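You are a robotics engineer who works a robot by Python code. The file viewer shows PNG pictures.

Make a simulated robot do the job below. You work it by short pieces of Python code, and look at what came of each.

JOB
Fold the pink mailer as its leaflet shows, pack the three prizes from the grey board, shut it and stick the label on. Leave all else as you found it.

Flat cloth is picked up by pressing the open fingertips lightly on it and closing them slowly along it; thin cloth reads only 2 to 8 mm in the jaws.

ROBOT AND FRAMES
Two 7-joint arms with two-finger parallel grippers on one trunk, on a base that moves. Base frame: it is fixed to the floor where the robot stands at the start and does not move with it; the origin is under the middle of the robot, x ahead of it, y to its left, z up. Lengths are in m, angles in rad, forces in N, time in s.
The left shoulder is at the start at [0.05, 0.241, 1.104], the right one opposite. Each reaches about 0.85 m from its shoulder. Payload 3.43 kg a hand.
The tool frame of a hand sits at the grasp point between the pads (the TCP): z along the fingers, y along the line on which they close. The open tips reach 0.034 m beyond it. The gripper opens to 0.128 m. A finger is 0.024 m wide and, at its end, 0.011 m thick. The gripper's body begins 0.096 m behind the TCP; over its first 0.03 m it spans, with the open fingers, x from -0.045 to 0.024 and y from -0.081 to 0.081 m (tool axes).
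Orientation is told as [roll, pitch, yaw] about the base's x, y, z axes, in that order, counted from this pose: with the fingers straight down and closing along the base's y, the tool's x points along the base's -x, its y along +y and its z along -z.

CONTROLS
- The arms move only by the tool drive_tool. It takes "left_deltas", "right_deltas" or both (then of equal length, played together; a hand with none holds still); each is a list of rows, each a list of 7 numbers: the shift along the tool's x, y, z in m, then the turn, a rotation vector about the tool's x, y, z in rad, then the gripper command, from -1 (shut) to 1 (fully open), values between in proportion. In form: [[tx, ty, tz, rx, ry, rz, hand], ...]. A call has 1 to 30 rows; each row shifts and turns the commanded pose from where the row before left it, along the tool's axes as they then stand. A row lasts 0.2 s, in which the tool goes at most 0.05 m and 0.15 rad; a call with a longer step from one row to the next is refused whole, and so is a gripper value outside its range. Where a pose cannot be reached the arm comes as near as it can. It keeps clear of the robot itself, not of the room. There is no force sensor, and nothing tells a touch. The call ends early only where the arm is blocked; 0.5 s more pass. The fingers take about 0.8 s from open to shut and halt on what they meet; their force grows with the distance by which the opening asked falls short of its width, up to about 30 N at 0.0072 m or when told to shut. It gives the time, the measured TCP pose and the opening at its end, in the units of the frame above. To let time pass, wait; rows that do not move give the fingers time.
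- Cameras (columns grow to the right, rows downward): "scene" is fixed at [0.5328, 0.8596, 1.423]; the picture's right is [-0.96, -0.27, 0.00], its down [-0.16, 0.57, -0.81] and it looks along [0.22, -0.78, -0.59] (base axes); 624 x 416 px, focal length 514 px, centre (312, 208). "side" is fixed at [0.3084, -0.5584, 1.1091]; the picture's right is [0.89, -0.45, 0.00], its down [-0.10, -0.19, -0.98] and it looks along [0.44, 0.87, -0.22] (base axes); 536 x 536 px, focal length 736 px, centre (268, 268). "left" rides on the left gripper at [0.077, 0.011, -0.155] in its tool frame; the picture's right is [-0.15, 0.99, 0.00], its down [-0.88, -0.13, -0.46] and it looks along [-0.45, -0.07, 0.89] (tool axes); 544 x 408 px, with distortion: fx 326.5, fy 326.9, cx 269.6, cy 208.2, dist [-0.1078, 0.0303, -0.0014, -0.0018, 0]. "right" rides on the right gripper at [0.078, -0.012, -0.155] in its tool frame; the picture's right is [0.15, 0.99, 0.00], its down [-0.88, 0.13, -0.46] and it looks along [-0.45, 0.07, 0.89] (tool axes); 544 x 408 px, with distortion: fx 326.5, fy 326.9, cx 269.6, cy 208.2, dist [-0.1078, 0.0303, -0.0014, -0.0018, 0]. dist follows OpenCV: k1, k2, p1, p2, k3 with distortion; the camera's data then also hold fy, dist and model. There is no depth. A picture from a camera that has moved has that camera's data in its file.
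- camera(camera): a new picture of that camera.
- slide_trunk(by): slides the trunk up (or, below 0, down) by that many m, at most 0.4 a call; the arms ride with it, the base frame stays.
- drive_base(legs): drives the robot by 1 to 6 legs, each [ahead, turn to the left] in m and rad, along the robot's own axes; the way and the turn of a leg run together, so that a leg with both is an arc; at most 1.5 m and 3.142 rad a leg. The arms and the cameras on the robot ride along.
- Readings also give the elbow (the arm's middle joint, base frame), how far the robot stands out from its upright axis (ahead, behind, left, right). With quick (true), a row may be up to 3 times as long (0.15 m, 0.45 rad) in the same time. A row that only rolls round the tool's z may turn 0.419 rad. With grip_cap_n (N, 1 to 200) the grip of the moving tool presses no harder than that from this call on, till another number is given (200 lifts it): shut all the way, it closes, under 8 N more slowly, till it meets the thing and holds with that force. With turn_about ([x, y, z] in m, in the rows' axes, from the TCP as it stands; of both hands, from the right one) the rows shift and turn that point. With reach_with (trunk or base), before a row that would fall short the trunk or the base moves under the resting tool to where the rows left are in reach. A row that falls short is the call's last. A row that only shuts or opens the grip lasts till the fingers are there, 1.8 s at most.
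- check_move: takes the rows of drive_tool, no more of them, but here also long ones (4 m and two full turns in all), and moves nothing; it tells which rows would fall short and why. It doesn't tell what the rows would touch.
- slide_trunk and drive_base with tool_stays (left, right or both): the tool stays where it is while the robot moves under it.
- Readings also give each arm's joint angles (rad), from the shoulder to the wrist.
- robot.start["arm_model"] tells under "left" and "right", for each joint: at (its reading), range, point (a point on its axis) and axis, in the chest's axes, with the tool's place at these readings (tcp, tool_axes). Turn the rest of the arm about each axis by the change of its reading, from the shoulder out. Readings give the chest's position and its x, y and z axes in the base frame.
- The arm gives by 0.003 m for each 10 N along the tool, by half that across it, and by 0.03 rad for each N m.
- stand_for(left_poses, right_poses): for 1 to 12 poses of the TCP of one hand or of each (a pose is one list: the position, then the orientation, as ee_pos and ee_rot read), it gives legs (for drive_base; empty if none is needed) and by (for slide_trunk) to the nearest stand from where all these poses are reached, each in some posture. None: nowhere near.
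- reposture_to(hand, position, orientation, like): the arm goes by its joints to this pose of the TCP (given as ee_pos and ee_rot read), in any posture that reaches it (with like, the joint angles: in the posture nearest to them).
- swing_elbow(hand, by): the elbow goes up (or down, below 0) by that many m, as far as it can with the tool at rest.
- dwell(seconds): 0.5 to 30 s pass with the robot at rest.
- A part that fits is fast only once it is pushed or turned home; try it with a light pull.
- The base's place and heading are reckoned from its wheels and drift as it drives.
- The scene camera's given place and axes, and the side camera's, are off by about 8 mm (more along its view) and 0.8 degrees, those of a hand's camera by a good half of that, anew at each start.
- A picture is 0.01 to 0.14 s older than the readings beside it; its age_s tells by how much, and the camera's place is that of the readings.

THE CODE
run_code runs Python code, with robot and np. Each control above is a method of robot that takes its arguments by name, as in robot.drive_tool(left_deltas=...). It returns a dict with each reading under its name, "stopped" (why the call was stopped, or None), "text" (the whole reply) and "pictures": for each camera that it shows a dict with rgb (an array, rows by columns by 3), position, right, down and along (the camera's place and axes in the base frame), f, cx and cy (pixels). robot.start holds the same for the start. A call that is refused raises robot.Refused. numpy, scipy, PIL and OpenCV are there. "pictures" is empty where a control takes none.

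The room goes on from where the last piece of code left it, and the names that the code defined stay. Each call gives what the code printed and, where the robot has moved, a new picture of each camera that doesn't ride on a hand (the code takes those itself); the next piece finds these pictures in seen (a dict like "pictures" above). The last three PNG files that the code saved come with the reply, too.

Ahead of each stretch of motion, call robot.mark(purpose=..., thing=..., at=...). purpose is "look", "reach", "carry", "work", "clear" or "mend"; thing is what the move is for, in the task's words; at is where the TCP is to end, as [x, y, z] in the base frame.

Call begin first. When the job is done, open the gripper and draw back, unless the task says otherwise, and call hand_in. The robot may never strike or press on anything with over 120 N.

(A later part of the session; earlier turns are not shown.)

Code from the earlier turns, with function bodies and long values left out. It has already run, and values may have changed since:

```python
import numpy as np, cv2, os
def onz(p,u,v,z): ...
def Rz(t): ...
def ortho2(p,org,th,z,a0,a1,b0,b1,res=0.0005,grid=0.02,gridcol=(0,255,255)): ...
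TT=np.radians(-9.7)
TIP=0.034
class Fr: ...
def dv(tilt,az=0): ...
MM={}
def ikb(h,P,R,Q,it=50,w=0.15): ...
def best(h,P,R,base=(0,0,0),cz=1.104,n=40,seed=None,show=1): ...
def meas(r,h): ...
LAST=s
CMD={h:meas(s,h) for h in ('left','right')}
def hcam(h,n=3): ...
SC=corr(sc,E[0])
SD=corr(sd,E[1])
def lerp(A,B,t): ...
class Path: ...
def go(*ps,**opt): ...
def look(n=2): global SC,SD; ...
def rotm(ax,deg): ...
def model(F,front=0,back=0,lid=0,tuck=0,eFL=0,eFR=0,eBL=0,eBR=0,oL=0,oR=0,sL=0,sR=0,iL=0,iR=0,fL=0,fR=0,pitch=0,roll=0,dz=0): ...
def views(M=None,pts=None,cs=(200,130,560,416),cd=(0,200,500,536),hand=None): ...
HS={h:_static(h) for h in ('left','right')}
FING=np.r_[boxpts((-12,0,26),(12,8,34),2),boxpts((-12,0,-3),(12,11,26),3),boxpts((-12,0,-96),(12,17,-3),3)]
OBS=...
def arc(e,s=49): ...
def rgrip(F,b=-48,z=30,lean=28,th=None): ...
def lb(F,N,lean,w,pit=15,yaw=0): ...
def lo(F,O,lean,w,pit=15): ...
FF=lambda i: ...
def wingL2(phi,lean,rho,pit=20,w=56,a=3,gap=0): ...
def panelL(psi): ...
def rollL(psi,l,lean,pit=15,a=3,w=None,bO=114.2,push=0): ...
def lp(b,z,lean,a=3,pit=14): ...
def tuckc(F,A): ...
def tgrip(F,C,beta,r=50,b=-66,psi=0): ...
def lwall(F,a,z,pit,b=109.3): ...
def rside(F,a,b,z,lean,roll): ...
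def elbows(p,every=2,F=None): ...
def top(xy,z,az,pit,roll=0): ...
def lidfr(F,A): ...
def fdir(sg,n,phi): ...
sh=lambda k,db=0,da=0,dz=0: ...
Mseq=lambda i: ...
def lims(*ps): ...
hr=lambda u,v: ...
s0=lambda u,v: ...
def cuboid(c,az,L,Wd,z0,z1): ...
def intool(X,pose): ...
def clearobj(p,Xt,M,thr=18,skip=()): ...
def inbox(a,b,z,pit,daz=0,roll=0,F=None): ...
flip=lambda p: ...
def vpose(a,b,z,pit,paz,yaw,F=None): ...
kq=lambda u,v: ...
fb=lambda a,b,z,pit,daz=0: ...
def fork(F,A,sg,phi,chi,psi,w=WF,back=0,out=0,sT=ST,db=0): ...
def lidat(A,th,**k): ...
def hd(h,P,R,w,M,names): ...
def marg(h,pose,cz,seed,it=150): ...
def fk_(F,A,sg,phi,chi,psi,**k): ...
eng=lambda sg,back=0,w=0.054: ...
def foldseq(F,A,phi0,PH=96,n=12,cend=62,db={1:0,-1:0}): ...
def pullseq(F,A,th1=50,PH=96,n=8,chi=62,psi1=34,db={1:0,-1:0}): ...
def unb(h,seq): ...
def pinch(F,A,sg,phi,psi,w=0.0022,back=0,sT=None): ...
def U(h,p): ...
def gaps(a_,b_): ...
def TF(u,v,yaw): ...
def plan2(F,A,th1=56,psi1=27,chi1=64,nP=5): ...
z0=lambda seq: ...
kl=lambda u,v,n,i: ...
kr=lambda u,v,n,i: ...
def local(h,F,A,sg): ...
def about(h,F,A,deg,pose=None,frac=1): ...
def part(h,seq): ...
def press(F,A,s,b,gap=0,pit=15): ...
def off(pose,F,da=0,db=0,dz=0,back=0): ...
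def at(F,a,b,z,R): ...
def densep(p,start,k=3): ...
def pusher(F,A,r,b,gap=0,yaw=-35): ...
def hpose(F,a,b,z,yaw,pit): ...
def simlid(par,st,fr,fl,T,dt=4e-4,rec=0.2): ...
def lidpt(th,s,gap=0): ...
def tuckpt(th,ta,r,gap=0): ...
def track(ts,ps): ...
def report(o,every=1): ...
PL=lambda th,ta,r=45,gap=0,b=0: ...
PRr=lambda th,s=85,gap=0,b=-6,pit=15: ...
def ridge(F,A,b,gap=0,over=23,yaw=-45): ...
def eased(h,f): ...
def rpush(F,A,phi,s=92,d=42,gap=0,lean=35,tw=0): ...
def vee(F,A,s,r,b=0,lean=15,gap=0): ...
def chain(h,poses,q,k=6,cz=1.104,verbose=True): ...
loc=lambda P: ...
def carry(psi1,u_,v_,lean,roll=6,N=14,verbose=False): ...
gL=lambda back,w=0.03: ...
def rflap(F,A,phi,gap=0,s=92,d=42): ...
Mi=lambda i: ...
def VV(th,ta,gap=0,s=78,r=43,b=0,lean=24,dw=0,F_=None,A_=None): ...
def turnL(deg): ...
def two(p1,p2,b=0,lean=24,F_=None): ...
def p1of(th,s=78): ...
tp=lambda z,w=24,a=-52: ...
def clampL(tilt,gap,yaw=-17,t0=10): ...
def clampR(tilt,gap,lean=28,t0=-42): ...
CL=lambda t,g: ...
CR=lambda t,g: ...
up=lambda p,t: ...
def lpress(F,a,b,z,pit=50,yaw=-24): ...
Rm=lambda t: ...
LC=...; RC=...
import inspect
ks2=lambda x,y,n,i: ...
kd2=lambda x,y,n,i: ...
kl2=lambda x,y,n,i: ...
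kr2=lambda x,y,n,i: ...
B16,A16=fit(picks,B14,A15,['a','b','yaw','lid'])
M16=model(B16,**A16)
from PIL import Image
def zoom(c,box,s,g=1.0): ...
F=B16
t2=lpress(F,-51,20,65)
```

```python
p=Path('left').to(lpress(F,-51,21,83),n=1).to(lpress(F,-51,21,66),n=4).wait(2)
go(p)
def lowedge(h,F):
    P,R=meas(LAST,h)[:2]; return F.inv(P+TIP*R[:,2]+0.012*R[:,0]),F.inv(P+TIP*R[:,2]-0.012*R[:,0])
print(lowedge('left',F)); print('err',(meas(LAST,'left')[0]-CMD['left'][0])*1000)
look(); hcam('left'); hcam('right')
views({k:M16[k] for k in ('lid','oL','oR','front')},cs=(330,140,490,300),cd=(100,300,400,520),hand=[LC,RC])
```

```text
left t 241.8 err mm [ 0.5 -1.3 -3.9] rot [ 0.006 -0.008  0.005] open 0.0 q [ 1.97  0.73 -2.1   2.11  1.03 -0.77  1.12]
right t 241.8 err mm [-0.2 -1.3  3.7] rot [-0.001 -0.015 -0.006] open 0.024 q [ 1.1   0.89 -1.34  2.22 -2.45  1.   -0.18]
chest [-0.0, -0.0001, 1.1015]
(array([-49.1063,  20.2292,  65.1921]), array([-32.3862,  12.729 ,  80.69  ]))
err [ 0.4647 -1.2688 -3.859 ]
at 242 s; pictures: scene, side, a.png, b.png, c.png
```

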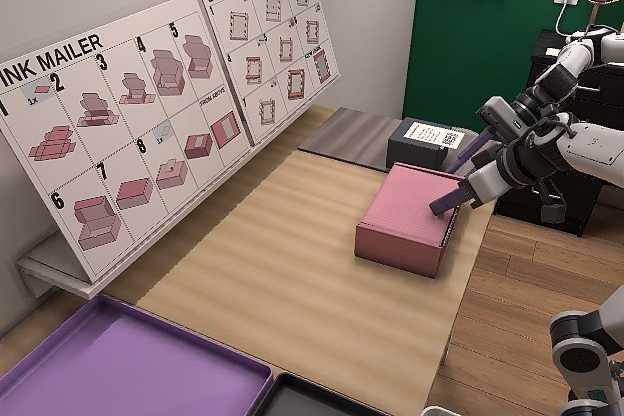

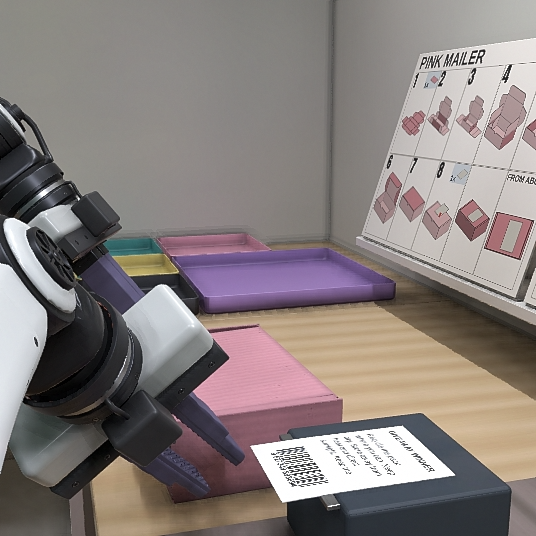

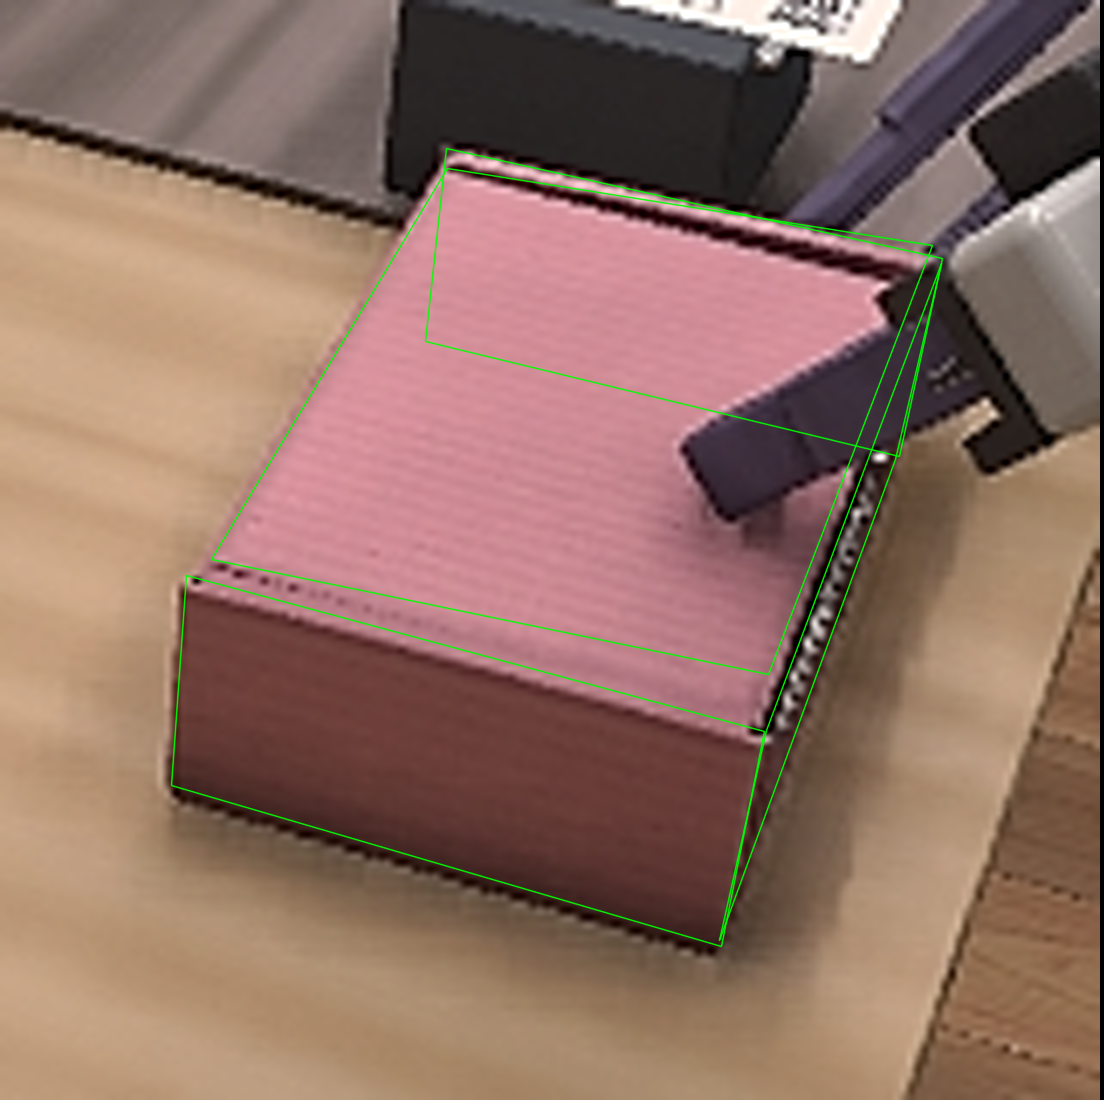

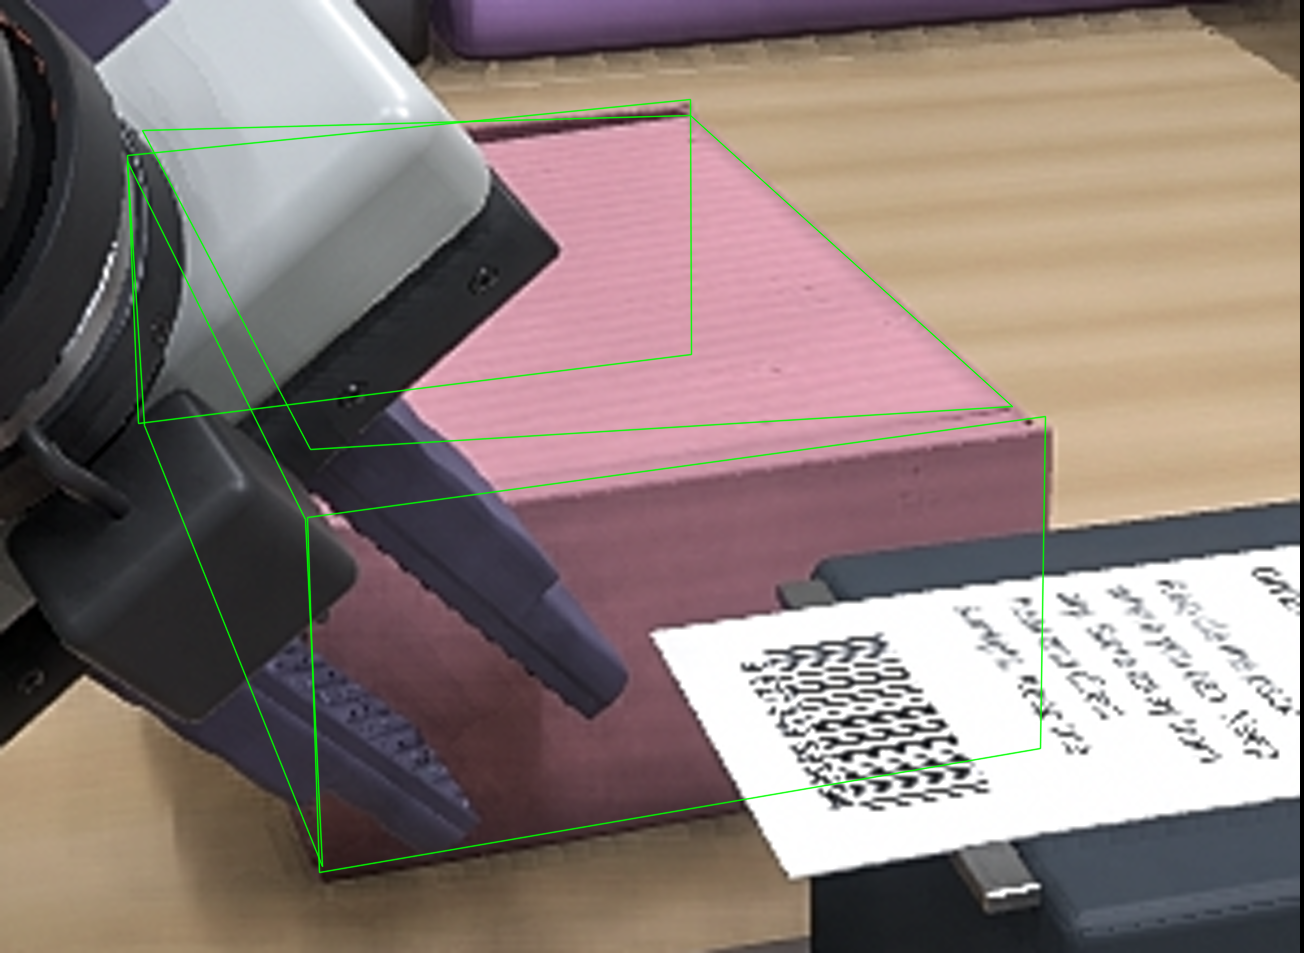

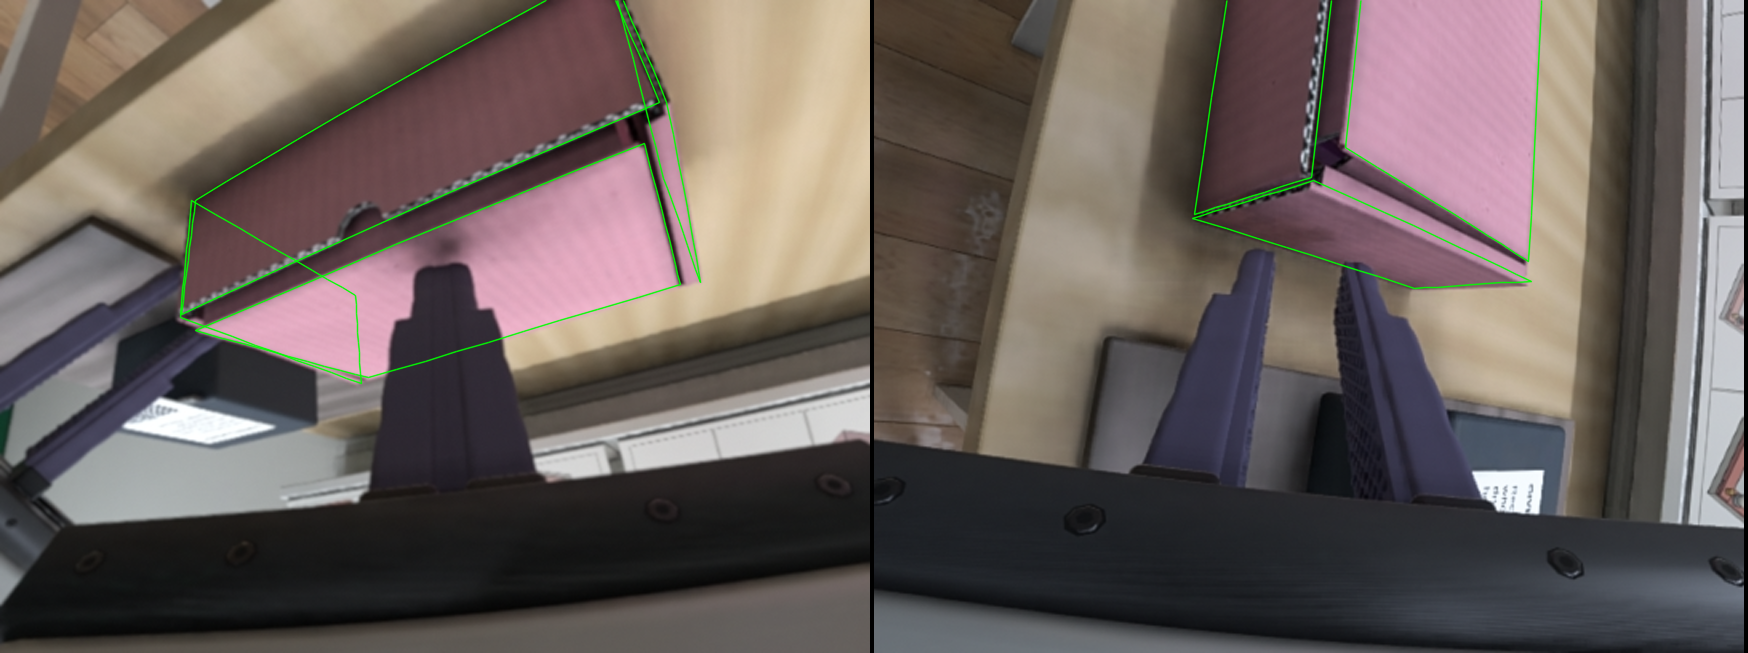

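```python
r_=hcam('left'); LC=r_ if r_ is not None else LC
r_=hcam('right'); RC=r_ if r_ is not None else RC
A17=lidat(A16,0); M17=model(F,**A17)
views({k:M17[k] for k in ('lid','oL','oR','front')},cs=(330,140,490,300),cd=(100,300,400,520),hand=[LC,RC])
```

```text
at 242 s; pictures: a.png, b.png, c.png
```

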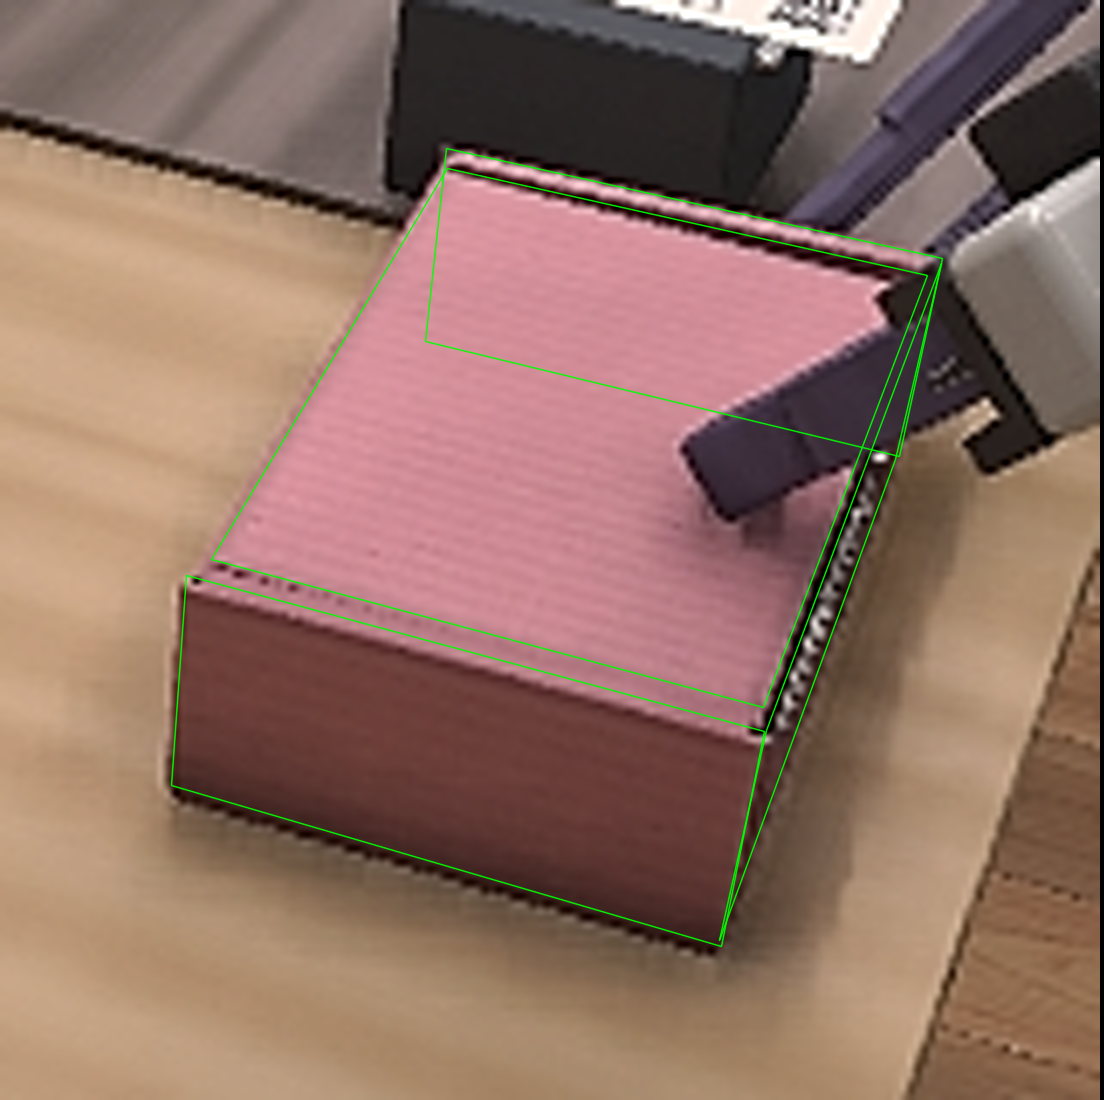

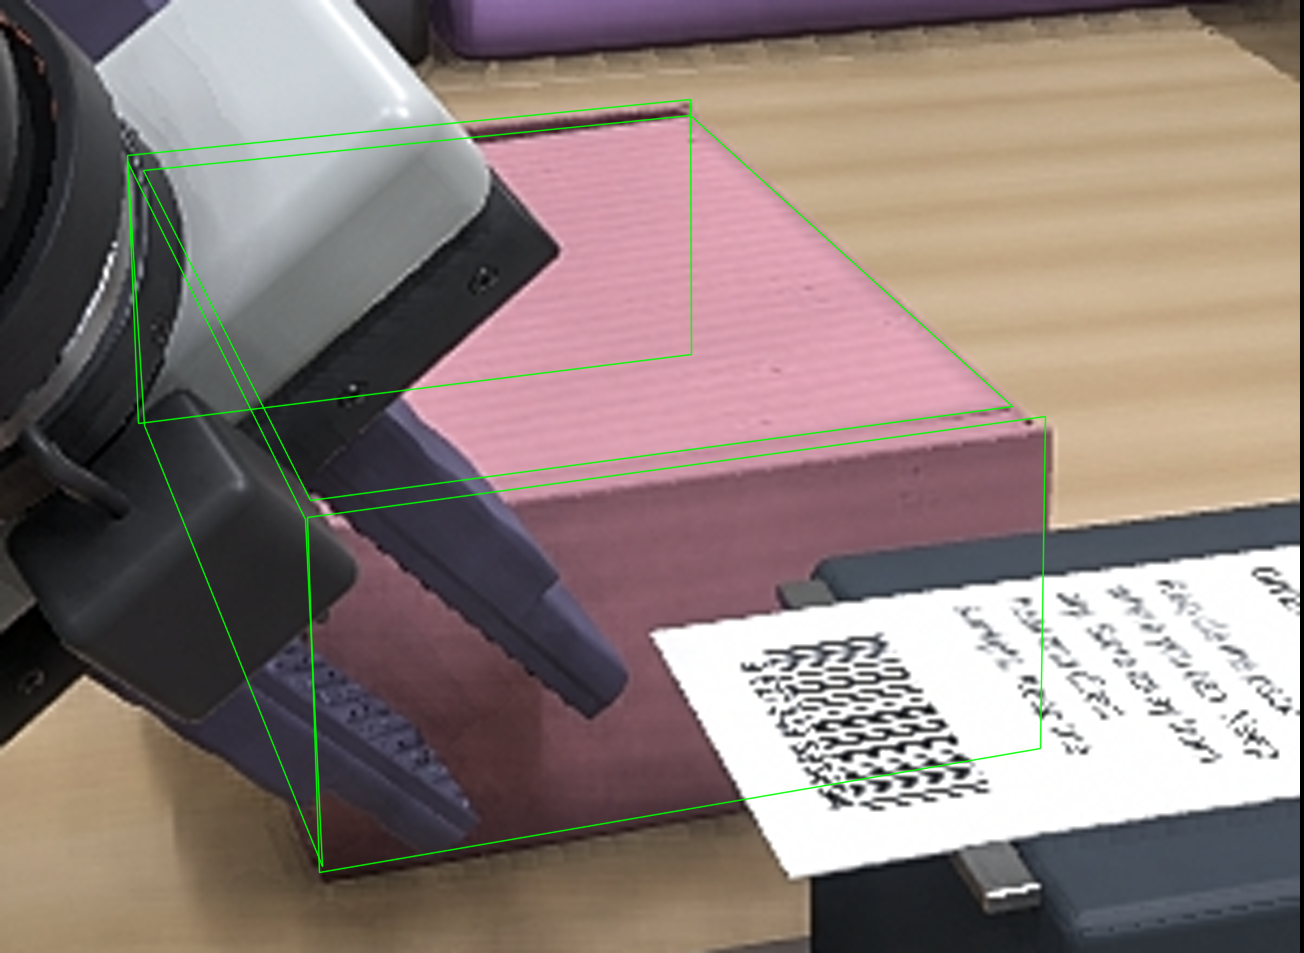

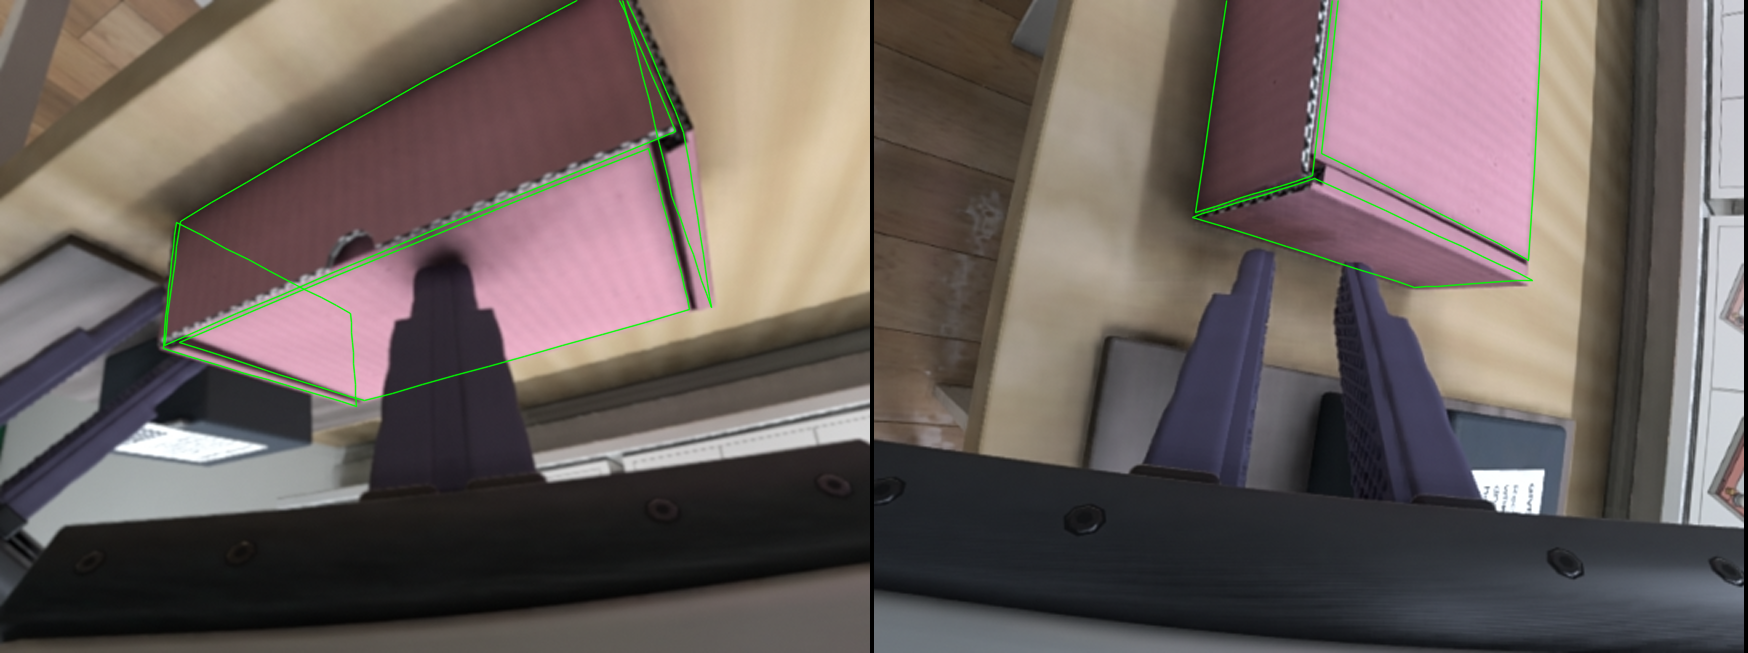

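```python
look(4)
zoom(SD,(400,160,536,290),8).save('a.png')
zoom(SC,(110,85,260,225),7.5).save('b.png')
zoom(SD,(235,400,525,536),5).save('c.png')
```

```text
at 242 s; pictures: a.png, b.png, c.png
```

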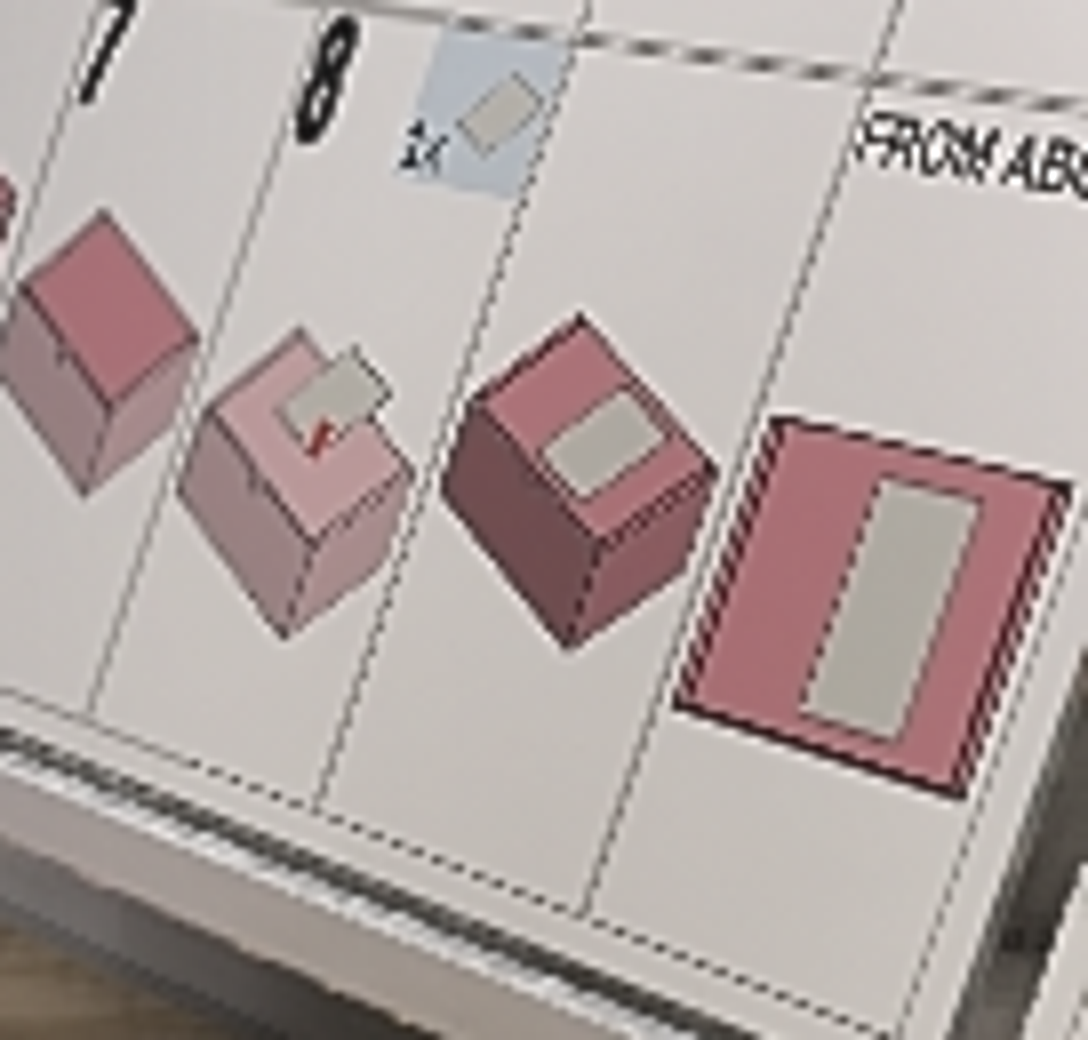

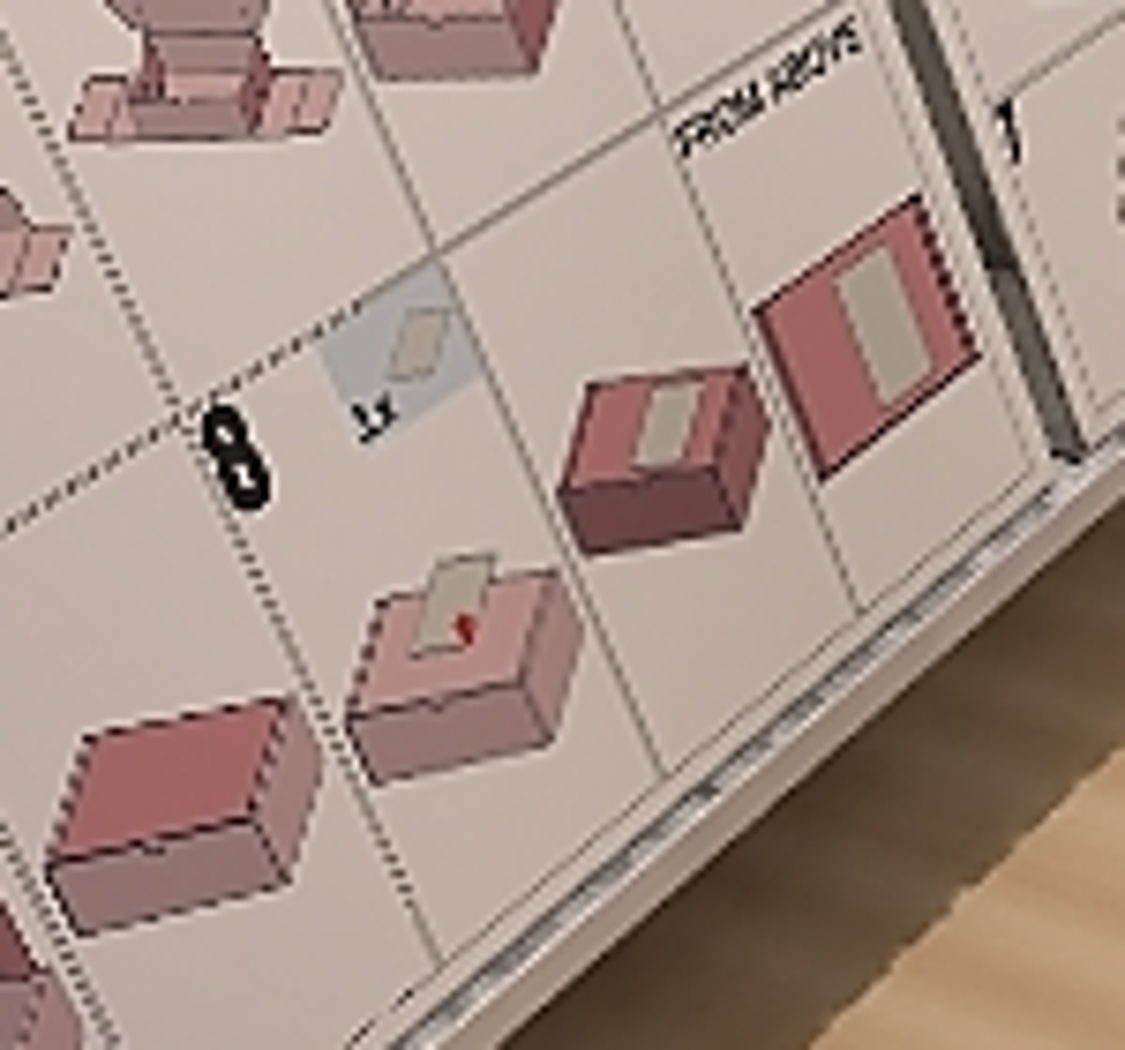

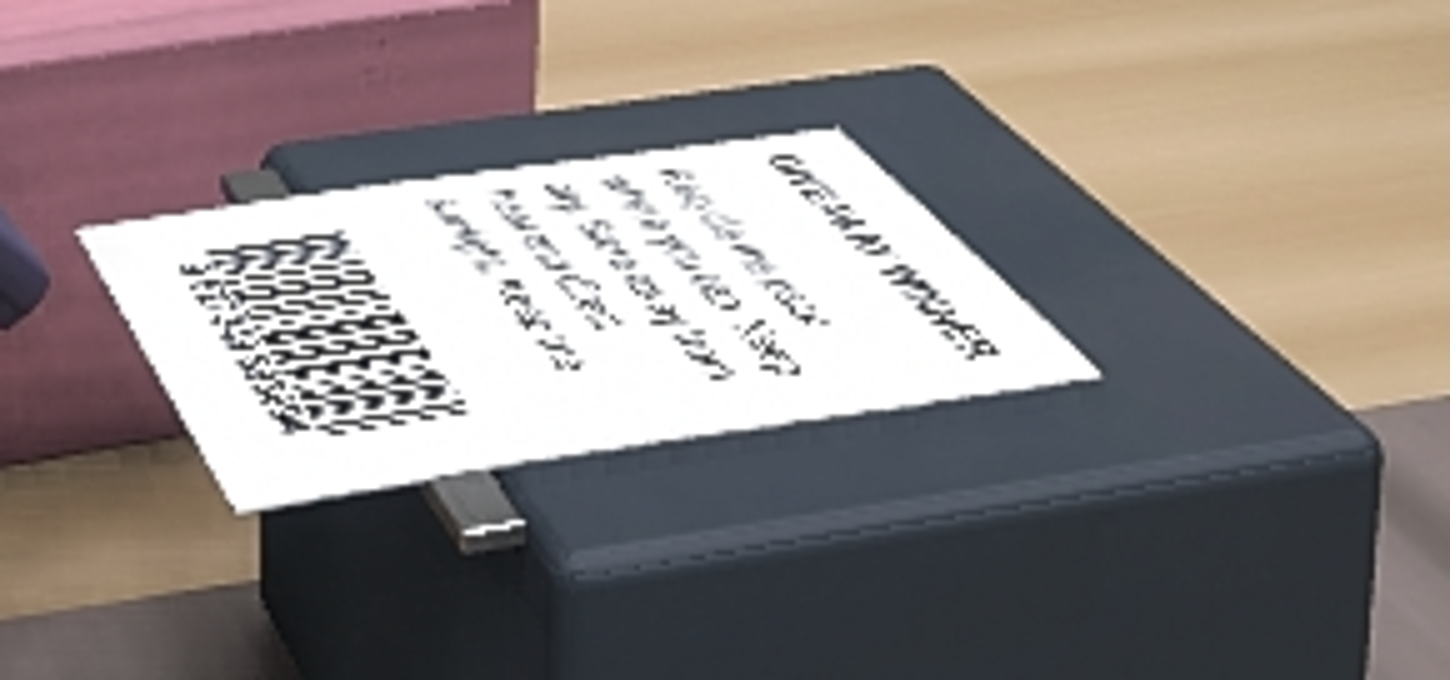

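```python
dst=np.float32([[72.5,113.6],[72.5,-113.6],[-72.5,-113.6],[-72.5,113.6]])
H=cv2.getPerspectiveTransform(np.float32([[775,418],[1072,485],[962,797],[675,703]]),dst)
L=cv2.perspectiveTransform(np.float32([[[885,475],[982,497],[900,742],[800,712]]]),H)[0]; print(L,L.mean(0))
H=cv2.getPerspectiveTransform(np.float32([[752,312],[918,195],[980,355],[822,478]]),dst)
L=cv2.perspectiveTransform(np.float32([[[832,278],[885,240],[937,368],[886,410]]]),H)[0]; print(L,L.mean(0))
zoom(SC,(380,105,490,180),12).save('a.png')
Image.fromarray(ortho2(SD,(0,0),TT,0.881,0.49,0.69,-0.17,0.0,res=0.0002,grid=0.01)).save('b.png')
Image.fromarray(ortho2(SC,(0,0),TT,0.881,0.49,0.69,-0.17,0.0,res=0.0002,grid=0.01)).save('c.png')
print(TT, OBS)
```

```text
[[ 57.9104  16.407 ]
 [ 58.2832 -56.7778]
 [-57.6973 -59.673 ]
 [-58.4404  17.6182]] [  0.014  -20.6064]
[[ 57.4228  16.9681]
 [ 57.5857 -56.8347]
 [-58.1025 -58.3782]
 [-59.9455  16.5996]] [ -0.7599 -20.4113]
-0.16929693744344995 {'table': ((0.4175, -0.33, 0.77), (1.05, 0.54, 0.8)), 'board': ((0.452, -0.29, 0.8), (0.882, -0.014, 0.807)), 'disp': ((0.552, -0.146, 0.8), (0.665, -0.026, 0.881)), 'shelf': ((0.884, -0.5, 0.884), (1.0, 0.62, 1.3)), 'table2': ((-0.3, 0.535, 0.77), (1.05, 1.2, 0.8)), 'bin': ((0.1, 0.55, 0.8), (0.415, 0.8, 0.872)), 'trays': ((0.43, 0.56, 0.8), (0.95, 0.9, 0.83)), 'label': ((0.517, -0.125, 0.879), (0.636, -0.044, 0.883))}
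at 242 s; pictures: a.png, b.png, c.png
```

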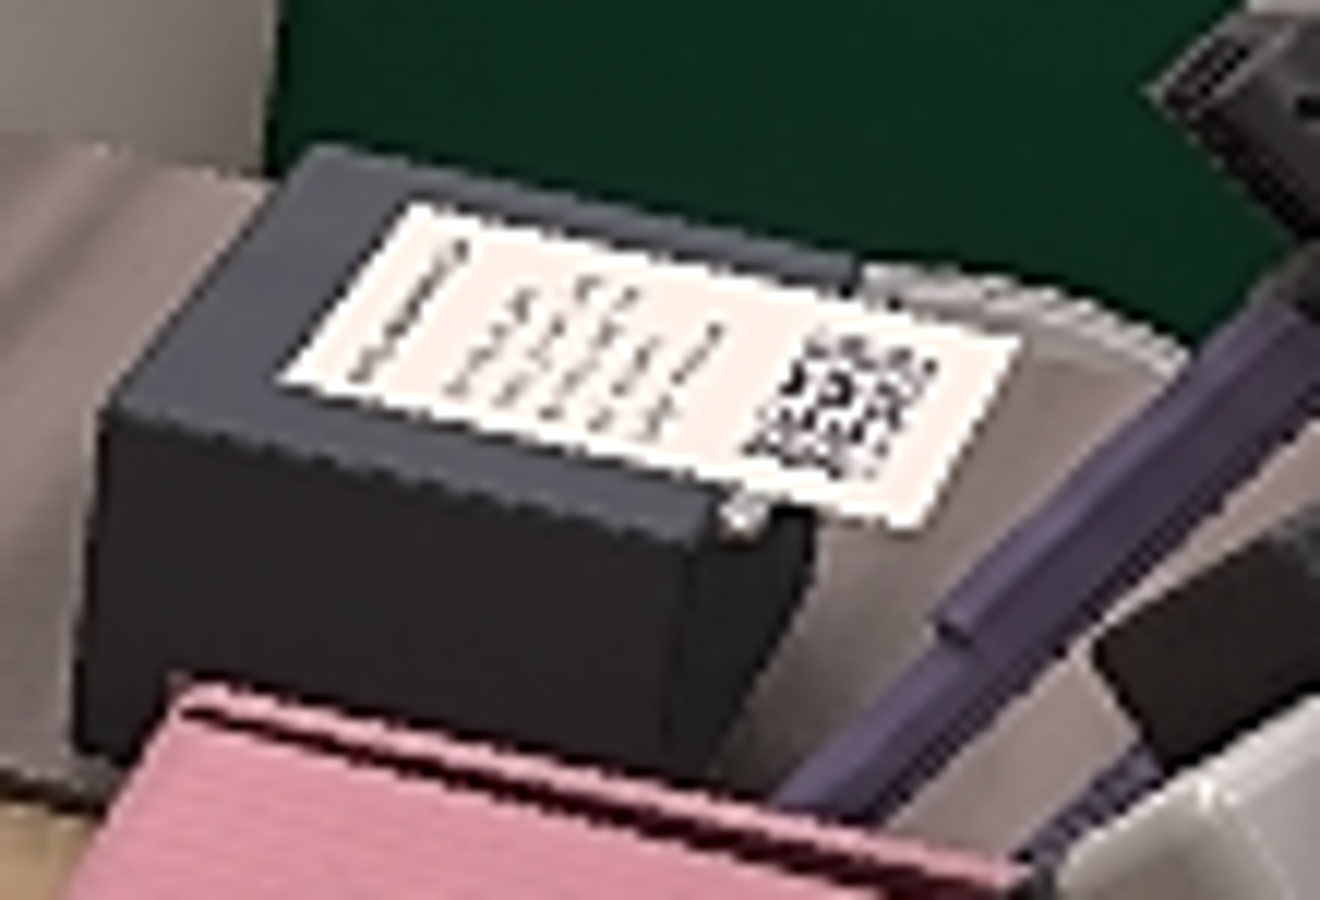

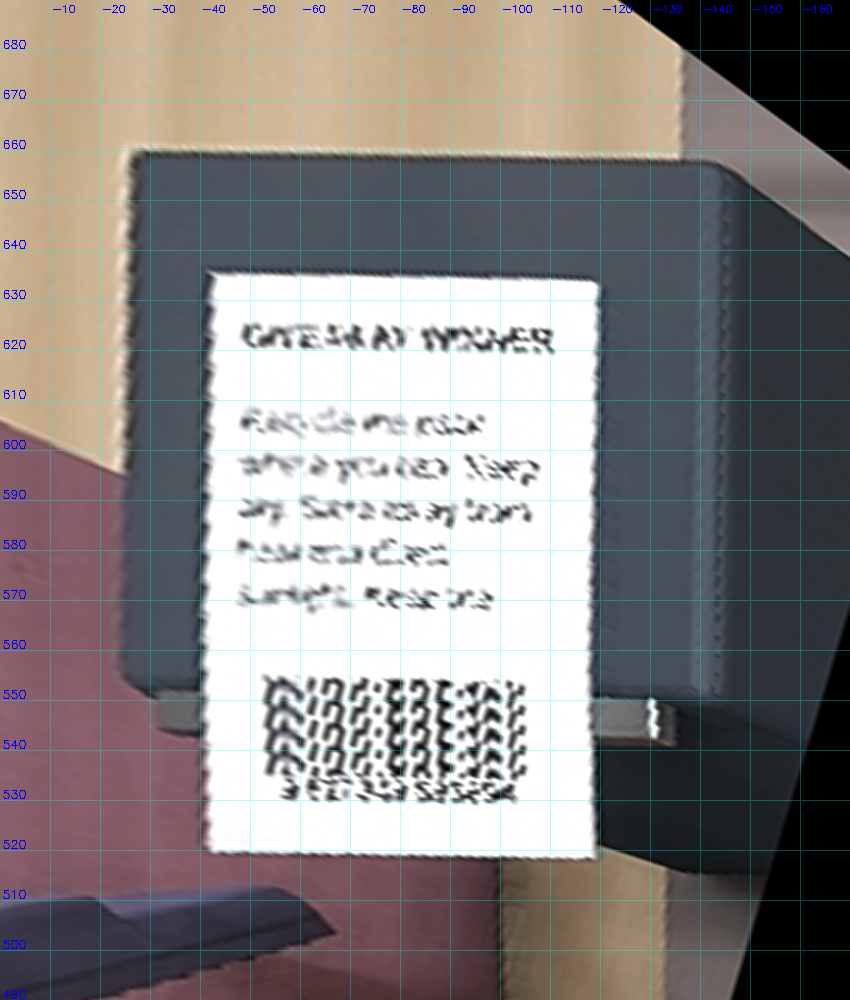

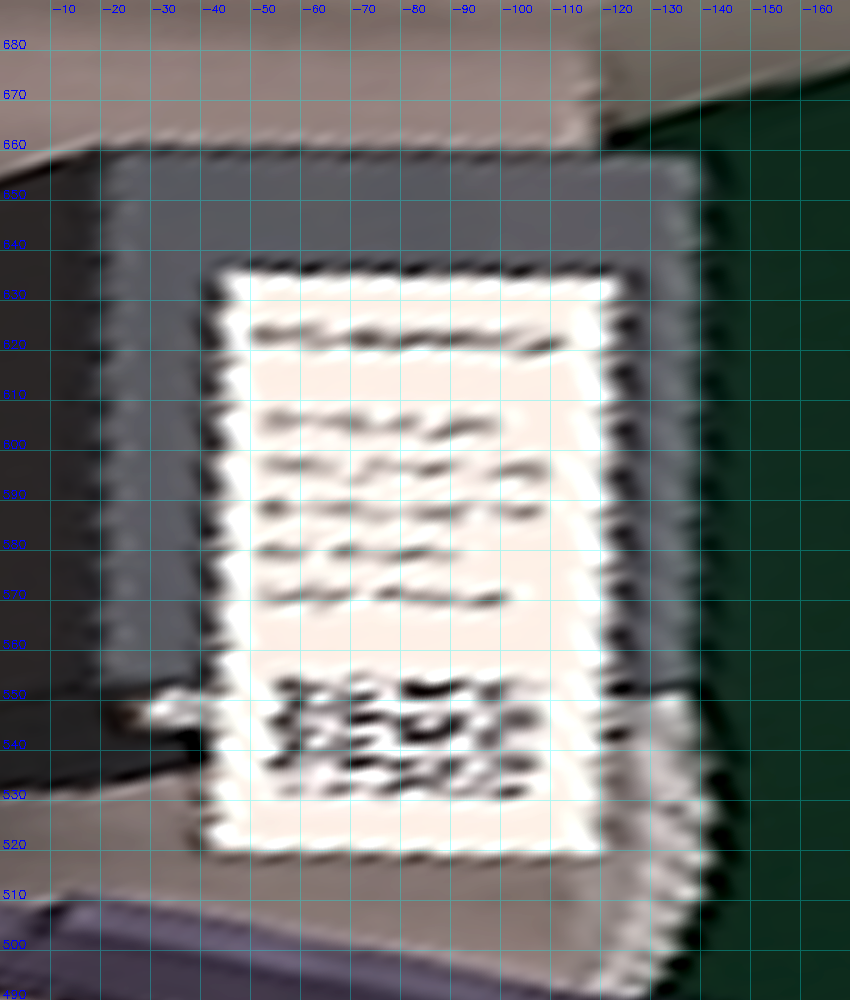

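```python
print(np.round(MM['right']['rg'],2))
print(meas(LAST,'right'))
```

```text
[[-1.15  2.97]
 [-0.4   2.57]
 [-2.57  2.57]
 [ 0.03  2.51]
 [-2.86  2.86]
 [-2.01  2.01]
 [-3.    3.  ]]
(array([ 0.4822, -0.0861,  0.8637]), array([[-0.1911,  0.7814,  0.594 ],
       [ 0.8929, -0.113 ,  0.4359],
       [ 0.4078,  0.6137, -0.6761]]))
at 242 s; pictures: none, as the robot has not moved
```

```python
LB=Fr(Rz(TT)@np.array([0.577,-0.081,0])+[0,0,0.8805],TT+np.radians(-0.8))   # label frame: centre, top
print(LB.p(0,0,0),LB.p(-58,0,0))
def grip(LF,hd,pit,side,a=-43,b=0,z=0):
    "fingers level, closing vertically; pitch about the label's b axis; side=+1 camera left"
    Rp=rotm((0,1,0),pit); d=Rp@dv(90,hd); y=Rp@np.array([0,0,side*1.0]); return LF.tip(a,b,z,d,y)
TG=Fr(F.p(0,-20.5,69),F.th)
q0=np.array(LAST['right_joint angles'])
for side in (1,-1):
  for hd in (-10,0,10,20,30,40):
    out=[]
    for nm,ps in (('pick',grip(LB,hd,0,side)),('place',grip(TG,hd,9,side,z=15))):
        sol=best('right',*ps,n=60,show=60)
        for br in (1,-1):
            s_=[s for s in sol if s[1]<0.002 and np.sign(s[0][5])==br and s[0][2]<0.5]
            if s_: out.append('%s j6%+d m%.2f %s'%(nm,br,s_[0][2],np.round(s_[0][0],1)))
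    print(side,hd); print('   '+'\n   '.join(out))
```

```text
[ 0.5551 -0.1771  0.8805] [ 0.4981 -0.1665  0.8805]
1 -10
   pick j6+1 m0.45 [ 0.2  0.3 -1.   2.1  2.   1.4 -0.3]
   pick j6-1 m0.30 [-0.2 -0.  -0.6  2.1 -1.4 -0.9  2.7]
   place j6+1 m0.14 [ 0.4 -0.3 -1.1  1.6  2.   1.6 -0.4]
   place j6-1 m0.09 [ 0.3 -0.3 -1.1  1.6 -1.3 -1.5  2.7]
1 0
   pick j6+1 m0.35 [ 0.4  0.6 -1.2  2.2  2.2  1.5 -0.1]
   pick j6-1 m0.30 [-0.3 -0.1 -0.4  2.2 -1.2 -0.5  2.5]
   place j6+1 m0.21 [ 0.2 -0.2 -1.   1.8  2.   1.4 -0.5]
   place j6-1 m0.23 [ 0.3 -0.2 -1.1  1.8 -1.1 -1.4  2.6]
1 10
   pick j6+1 m0.28 [ 0.6  0.8 -1.5  2.2  2.3  1.4  0.1]
   pick j6-1 m0.28 [-0.2  0.3 -0.5  2.2 -1.  -0.7  2.6]
   place j6+1 m0.44 [ 0.4  0.  -1.2  1.9  2.2  1.4 -0.5]
   place j6-1 m0.30 [ 0.1 -0.1 -1.   1.9 -1.  -1.1  2.5]
1 20
   pick j6+1 m0.26 [ 1.3  0.9 -2.2  2.3  2.3  1.5  0.5]
   pick j6-1 m0.26 [ 1.2  0.9 -2.1  2.3 -0.9 -1.4 -2.7]
   place j6+1 m0.48 [ 0.2  0.1 -1.   2.   2.3  1.  -0.6]
   place j6-1 m0.48 [ 0.2  0.1 -1.   2.  -0.8 -1.   2.5]
1 30
   pick j6+1 m0.29 [ 1.   1.1 -1.8  2.2  2.1  1.   0.5]
   pick j6-1 m0.29 [ 1.2  1.1 -2.1  2.2 -1.  -1.1 -2.6]
   place j6+1 m0.31 [ 0.4  0.3 -1.1  2.1  2.6  1.  -0.5]
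   place j6-1 m0.42 [ 0.1  0.1 -0.8  2.1 -0.5 -0.8  2.2]
1 40
   pick j6+1 m0.36 [-0.3  0.6 -0.1  2.2 -2.1  0.2 -2.1]
   pick j6-1 m0.36 [ 1.   1.2 -1.8  2.2 -1.3 -0.8 -2.4]
   place j6+1 m0.25 [ 1.1  0.6 -1.7  2.1  2.6  1.   0.2]
   place j6-1 m0.41 [ 1.5  0.4 -2.1  2.1 -0.5 -1.2 -2.6]
-1 -10
   pick j6+1 m0.31 [-0.2 -0.1 -0.6  2.1  1.7  0.9  2.7]
   pick j6-1 m0.46 [ 0.2  0.4 -1.   2.1 -1.1 -1.5 -0.3]
   place j6+1 m0.05 [ 0.2 -0.3 -1.   1.6  1.8  1.4  2.7]
   place j6-1 m0.15 [ 0.4 -0.3 -1.2  1.6 -1.1 -1.6 -0.4]
-1 0
   pick j6+1 m0.35 [-0.2  0.1 -0.5  2.2  1.9  0.8  2.6]
   pick j6-1 m0.35 [ 0.6  0.7 -1.5  2.2 -0.9 -1.6  0. ]
   place j6+1 m0.17 [ 0.2 -0.2 -1.   1.8  1.9  1.3  2.6]
   place j6-1 m0.31 [ 0.6 -0.  -1.3  1.8 -0.8 -1.7 -0.3]
-1 10
   pick j6+1 m0.28 [-0.3  0.2 -0.4  2.2  2.2  0.6  2.5]
   pick j6-1 m0.28 [ 0.7  0.8 -1.5  2.2 -0.9 -1.4  0.1]
   place j6+1 m0.27 [ 0.1 -0.1 -0.9  1.9  2.1  1.1  2.5]
   place j6-1 m0.49 [ 0.6  0.1 -1.3  1.9 -0.8 -1.5 -0.3]
-1 20
   pick j6+1 m0.26 [-0.3  0.4 -0.3  2.3  2.5  0.4  2.4]
   pick j6-1 m0.26 [ 0.9  1.  -1.7  2.3 -0.9 -1.3  0.3]
   place j6+1 m0.46 [ 0.2  0.1 -1.   2.   2.3  1.1  2.5]
   place j6-1 m0.49 [ 0.7  0.3 -1.5  2.  -0.6 -1.4 -0.2]
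-1 30
   pick j6+1 m0.29 [ 1.   1.1 -1.8  2.2  2.1  1.  -2.6]
   pick j6-1 m0.29 [ 1.1  1.1 -1.9  2.2 -1.  -1.1  0.5]
   place j6+1 m0.29 [ 0.2  0.2 -0.9  2.1  2.6  0.9  2.4]
   place j6-1 m0.42 [ 1.   0.4 -1.7  2.1 -0.5 -1.3  0.1]
-1 40
   pick j6+1 m0.36 [-0.3  0.6 -0.1  2.2 -2.   0.2  1. ]
   pick j6-1 m0.36 [ 1.1  1.2 -1.9  2.2 -1.3 -0.8  0.8]
   place j6+1 m0.23 [ 1.4  0.5 -2.1  2.1  2.6  1.2 -2.7]
   place j6-1 m0.41 [ 1.1  0.6 -1.8  2.1 -0.5 -1.1  0.3]
at 242 s; pictures: none, as the robot has not moved
```

```python
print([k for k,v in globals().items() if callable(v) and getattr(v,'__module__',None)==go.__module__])
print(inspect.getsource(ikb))
print(np.round(np.array([FING.min(0),FING.max(0)]),1)); 
for k,v in HS['right'].items(): print(k,np.round(v.min(0)),np.round(v.max(0)))
for z in sorted(set(np.round(FING[:,2]))): 
    s=FING[np.round(FING[:,2])==z]; print(z,s[:,0].min(),s[:,0].max(),s[:,1].min(),s[:,1].max())
```

```text
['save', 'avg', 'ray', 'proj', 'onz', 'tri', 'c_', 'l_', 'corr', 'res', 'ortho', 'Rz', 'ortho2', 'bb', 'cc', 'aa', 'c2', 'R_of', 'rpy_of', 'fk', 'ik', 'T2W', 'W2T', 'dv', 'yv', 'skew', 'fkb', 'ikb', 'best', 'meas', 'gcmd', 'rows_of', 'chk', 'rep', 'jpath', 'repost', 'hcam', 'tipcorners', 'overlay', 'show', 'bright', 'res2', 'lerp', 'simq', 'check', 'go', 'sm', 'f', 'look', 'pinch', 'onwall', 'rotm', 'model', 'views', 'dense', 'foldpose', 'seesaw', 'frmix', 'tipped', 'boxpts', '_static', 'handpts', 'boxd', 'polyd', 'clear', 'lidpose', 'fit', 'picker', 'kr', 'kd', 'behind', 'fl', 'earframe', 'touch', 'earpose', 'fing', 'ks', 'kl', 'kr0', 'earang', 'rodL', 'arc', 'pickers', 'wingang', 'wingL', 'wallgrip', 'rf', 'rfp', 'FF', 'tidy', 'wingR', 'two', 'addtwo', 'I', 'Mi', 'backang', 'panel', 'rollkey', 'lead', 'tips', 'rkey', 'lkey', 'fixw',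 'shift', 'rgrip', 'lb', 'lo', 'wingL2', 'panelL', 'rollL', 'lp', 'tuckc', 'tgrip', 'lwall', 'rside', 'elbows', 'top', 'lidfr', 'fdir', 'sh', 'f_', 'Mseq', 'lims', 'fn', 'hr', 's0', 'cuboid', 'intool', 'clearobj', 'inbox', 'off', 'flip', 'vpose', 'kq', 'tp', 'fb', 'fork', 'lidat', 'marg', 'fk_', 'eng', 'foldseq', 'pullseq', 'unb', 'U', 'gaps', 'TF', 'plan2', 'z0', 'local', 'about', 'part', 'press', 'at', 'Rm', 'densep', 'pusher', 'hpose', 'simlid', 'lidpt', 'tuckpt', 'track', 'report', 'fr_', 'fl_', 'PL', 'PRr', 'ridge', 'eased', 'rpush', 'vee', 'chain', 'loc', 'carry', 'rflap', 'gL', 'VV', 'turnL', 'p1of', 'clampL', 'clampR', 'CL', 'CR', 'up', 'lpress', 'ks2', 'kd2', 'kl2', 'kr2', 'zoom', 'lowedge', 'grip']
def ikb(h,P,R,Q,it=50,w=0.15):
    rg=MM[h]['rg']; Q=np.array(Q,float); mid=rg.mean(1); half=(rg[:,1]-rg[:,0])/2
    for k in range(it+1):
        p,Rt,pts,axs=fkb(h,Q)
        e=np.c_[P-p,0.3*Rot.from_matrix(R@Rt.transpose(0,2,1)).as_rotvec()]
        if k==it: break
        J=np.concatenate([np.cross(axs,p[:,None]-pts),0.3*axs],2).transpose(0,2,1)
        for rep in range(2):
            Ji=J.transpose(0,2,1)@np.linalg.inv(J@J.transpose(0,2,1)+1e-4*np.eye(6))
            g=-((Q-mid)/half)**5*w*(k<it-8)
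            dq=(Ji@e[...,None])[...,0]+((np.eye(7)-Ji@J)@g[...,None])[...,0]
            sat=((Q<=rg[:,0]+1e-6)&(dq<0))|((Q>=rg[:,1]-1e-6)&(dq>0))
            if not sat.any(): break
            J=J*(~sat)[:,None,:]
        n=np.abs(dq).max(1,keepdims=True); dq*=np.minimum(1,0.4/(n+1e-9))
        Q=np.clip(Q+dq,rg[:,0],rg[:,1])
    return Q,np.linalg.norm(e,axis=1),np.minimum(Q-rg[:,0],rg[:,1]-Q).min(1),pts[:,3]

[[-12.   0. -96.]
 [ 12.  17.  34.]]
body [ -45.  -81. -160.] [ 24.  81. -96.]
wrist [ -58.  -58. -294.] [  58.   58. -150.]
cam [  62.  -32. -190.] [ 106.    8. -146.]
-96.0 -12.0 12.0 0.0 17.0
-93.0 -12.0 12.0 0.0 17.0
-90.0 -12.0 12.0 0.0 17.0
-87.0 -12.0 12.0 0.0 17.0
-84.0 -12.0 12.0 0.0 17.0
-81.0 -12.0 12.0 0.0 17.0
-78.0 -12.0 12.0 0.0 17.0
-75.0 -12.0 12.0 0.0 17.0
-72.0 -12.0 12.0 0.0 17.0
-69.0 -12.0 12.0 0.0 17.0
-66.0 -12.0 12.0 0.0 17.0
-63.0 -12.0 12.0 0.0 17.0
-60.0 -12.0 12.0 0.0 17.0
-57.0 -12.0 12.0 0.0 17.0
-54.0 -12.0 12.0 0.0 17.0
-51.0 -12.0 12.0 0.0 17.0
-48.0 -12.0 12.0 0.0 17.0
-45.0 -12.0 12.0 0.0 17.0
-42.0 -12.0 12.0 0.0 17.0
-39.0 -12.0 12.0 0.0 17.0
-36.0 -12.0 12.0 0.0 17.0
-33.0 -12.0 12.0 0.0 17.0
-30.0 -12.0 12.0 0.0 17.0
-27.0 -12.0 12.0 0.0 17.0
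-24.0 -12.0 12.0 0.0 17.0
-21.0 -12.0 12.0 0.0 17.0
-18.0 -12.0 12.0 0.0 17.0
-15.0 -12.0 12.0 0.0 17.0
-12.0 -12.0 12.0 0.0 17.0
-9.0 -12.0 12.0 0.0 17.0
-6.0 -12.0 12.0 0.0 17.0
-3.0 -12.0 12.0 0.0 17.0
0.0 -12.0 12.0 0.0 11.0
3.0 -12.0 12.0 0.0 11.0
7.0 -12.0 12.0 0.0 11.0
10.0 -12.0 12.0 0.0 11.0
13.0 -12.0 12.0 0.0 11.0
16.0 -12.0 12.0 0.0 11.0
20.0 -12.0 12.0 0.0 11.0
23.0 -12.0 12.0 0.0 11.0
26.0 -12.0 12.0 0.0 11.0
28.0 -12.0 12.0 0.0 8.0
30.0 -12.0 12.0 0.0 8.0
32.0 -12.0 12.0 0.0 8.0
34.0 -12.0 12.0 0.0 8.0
at 242 s; pictures: none, as the robot has not moved
```

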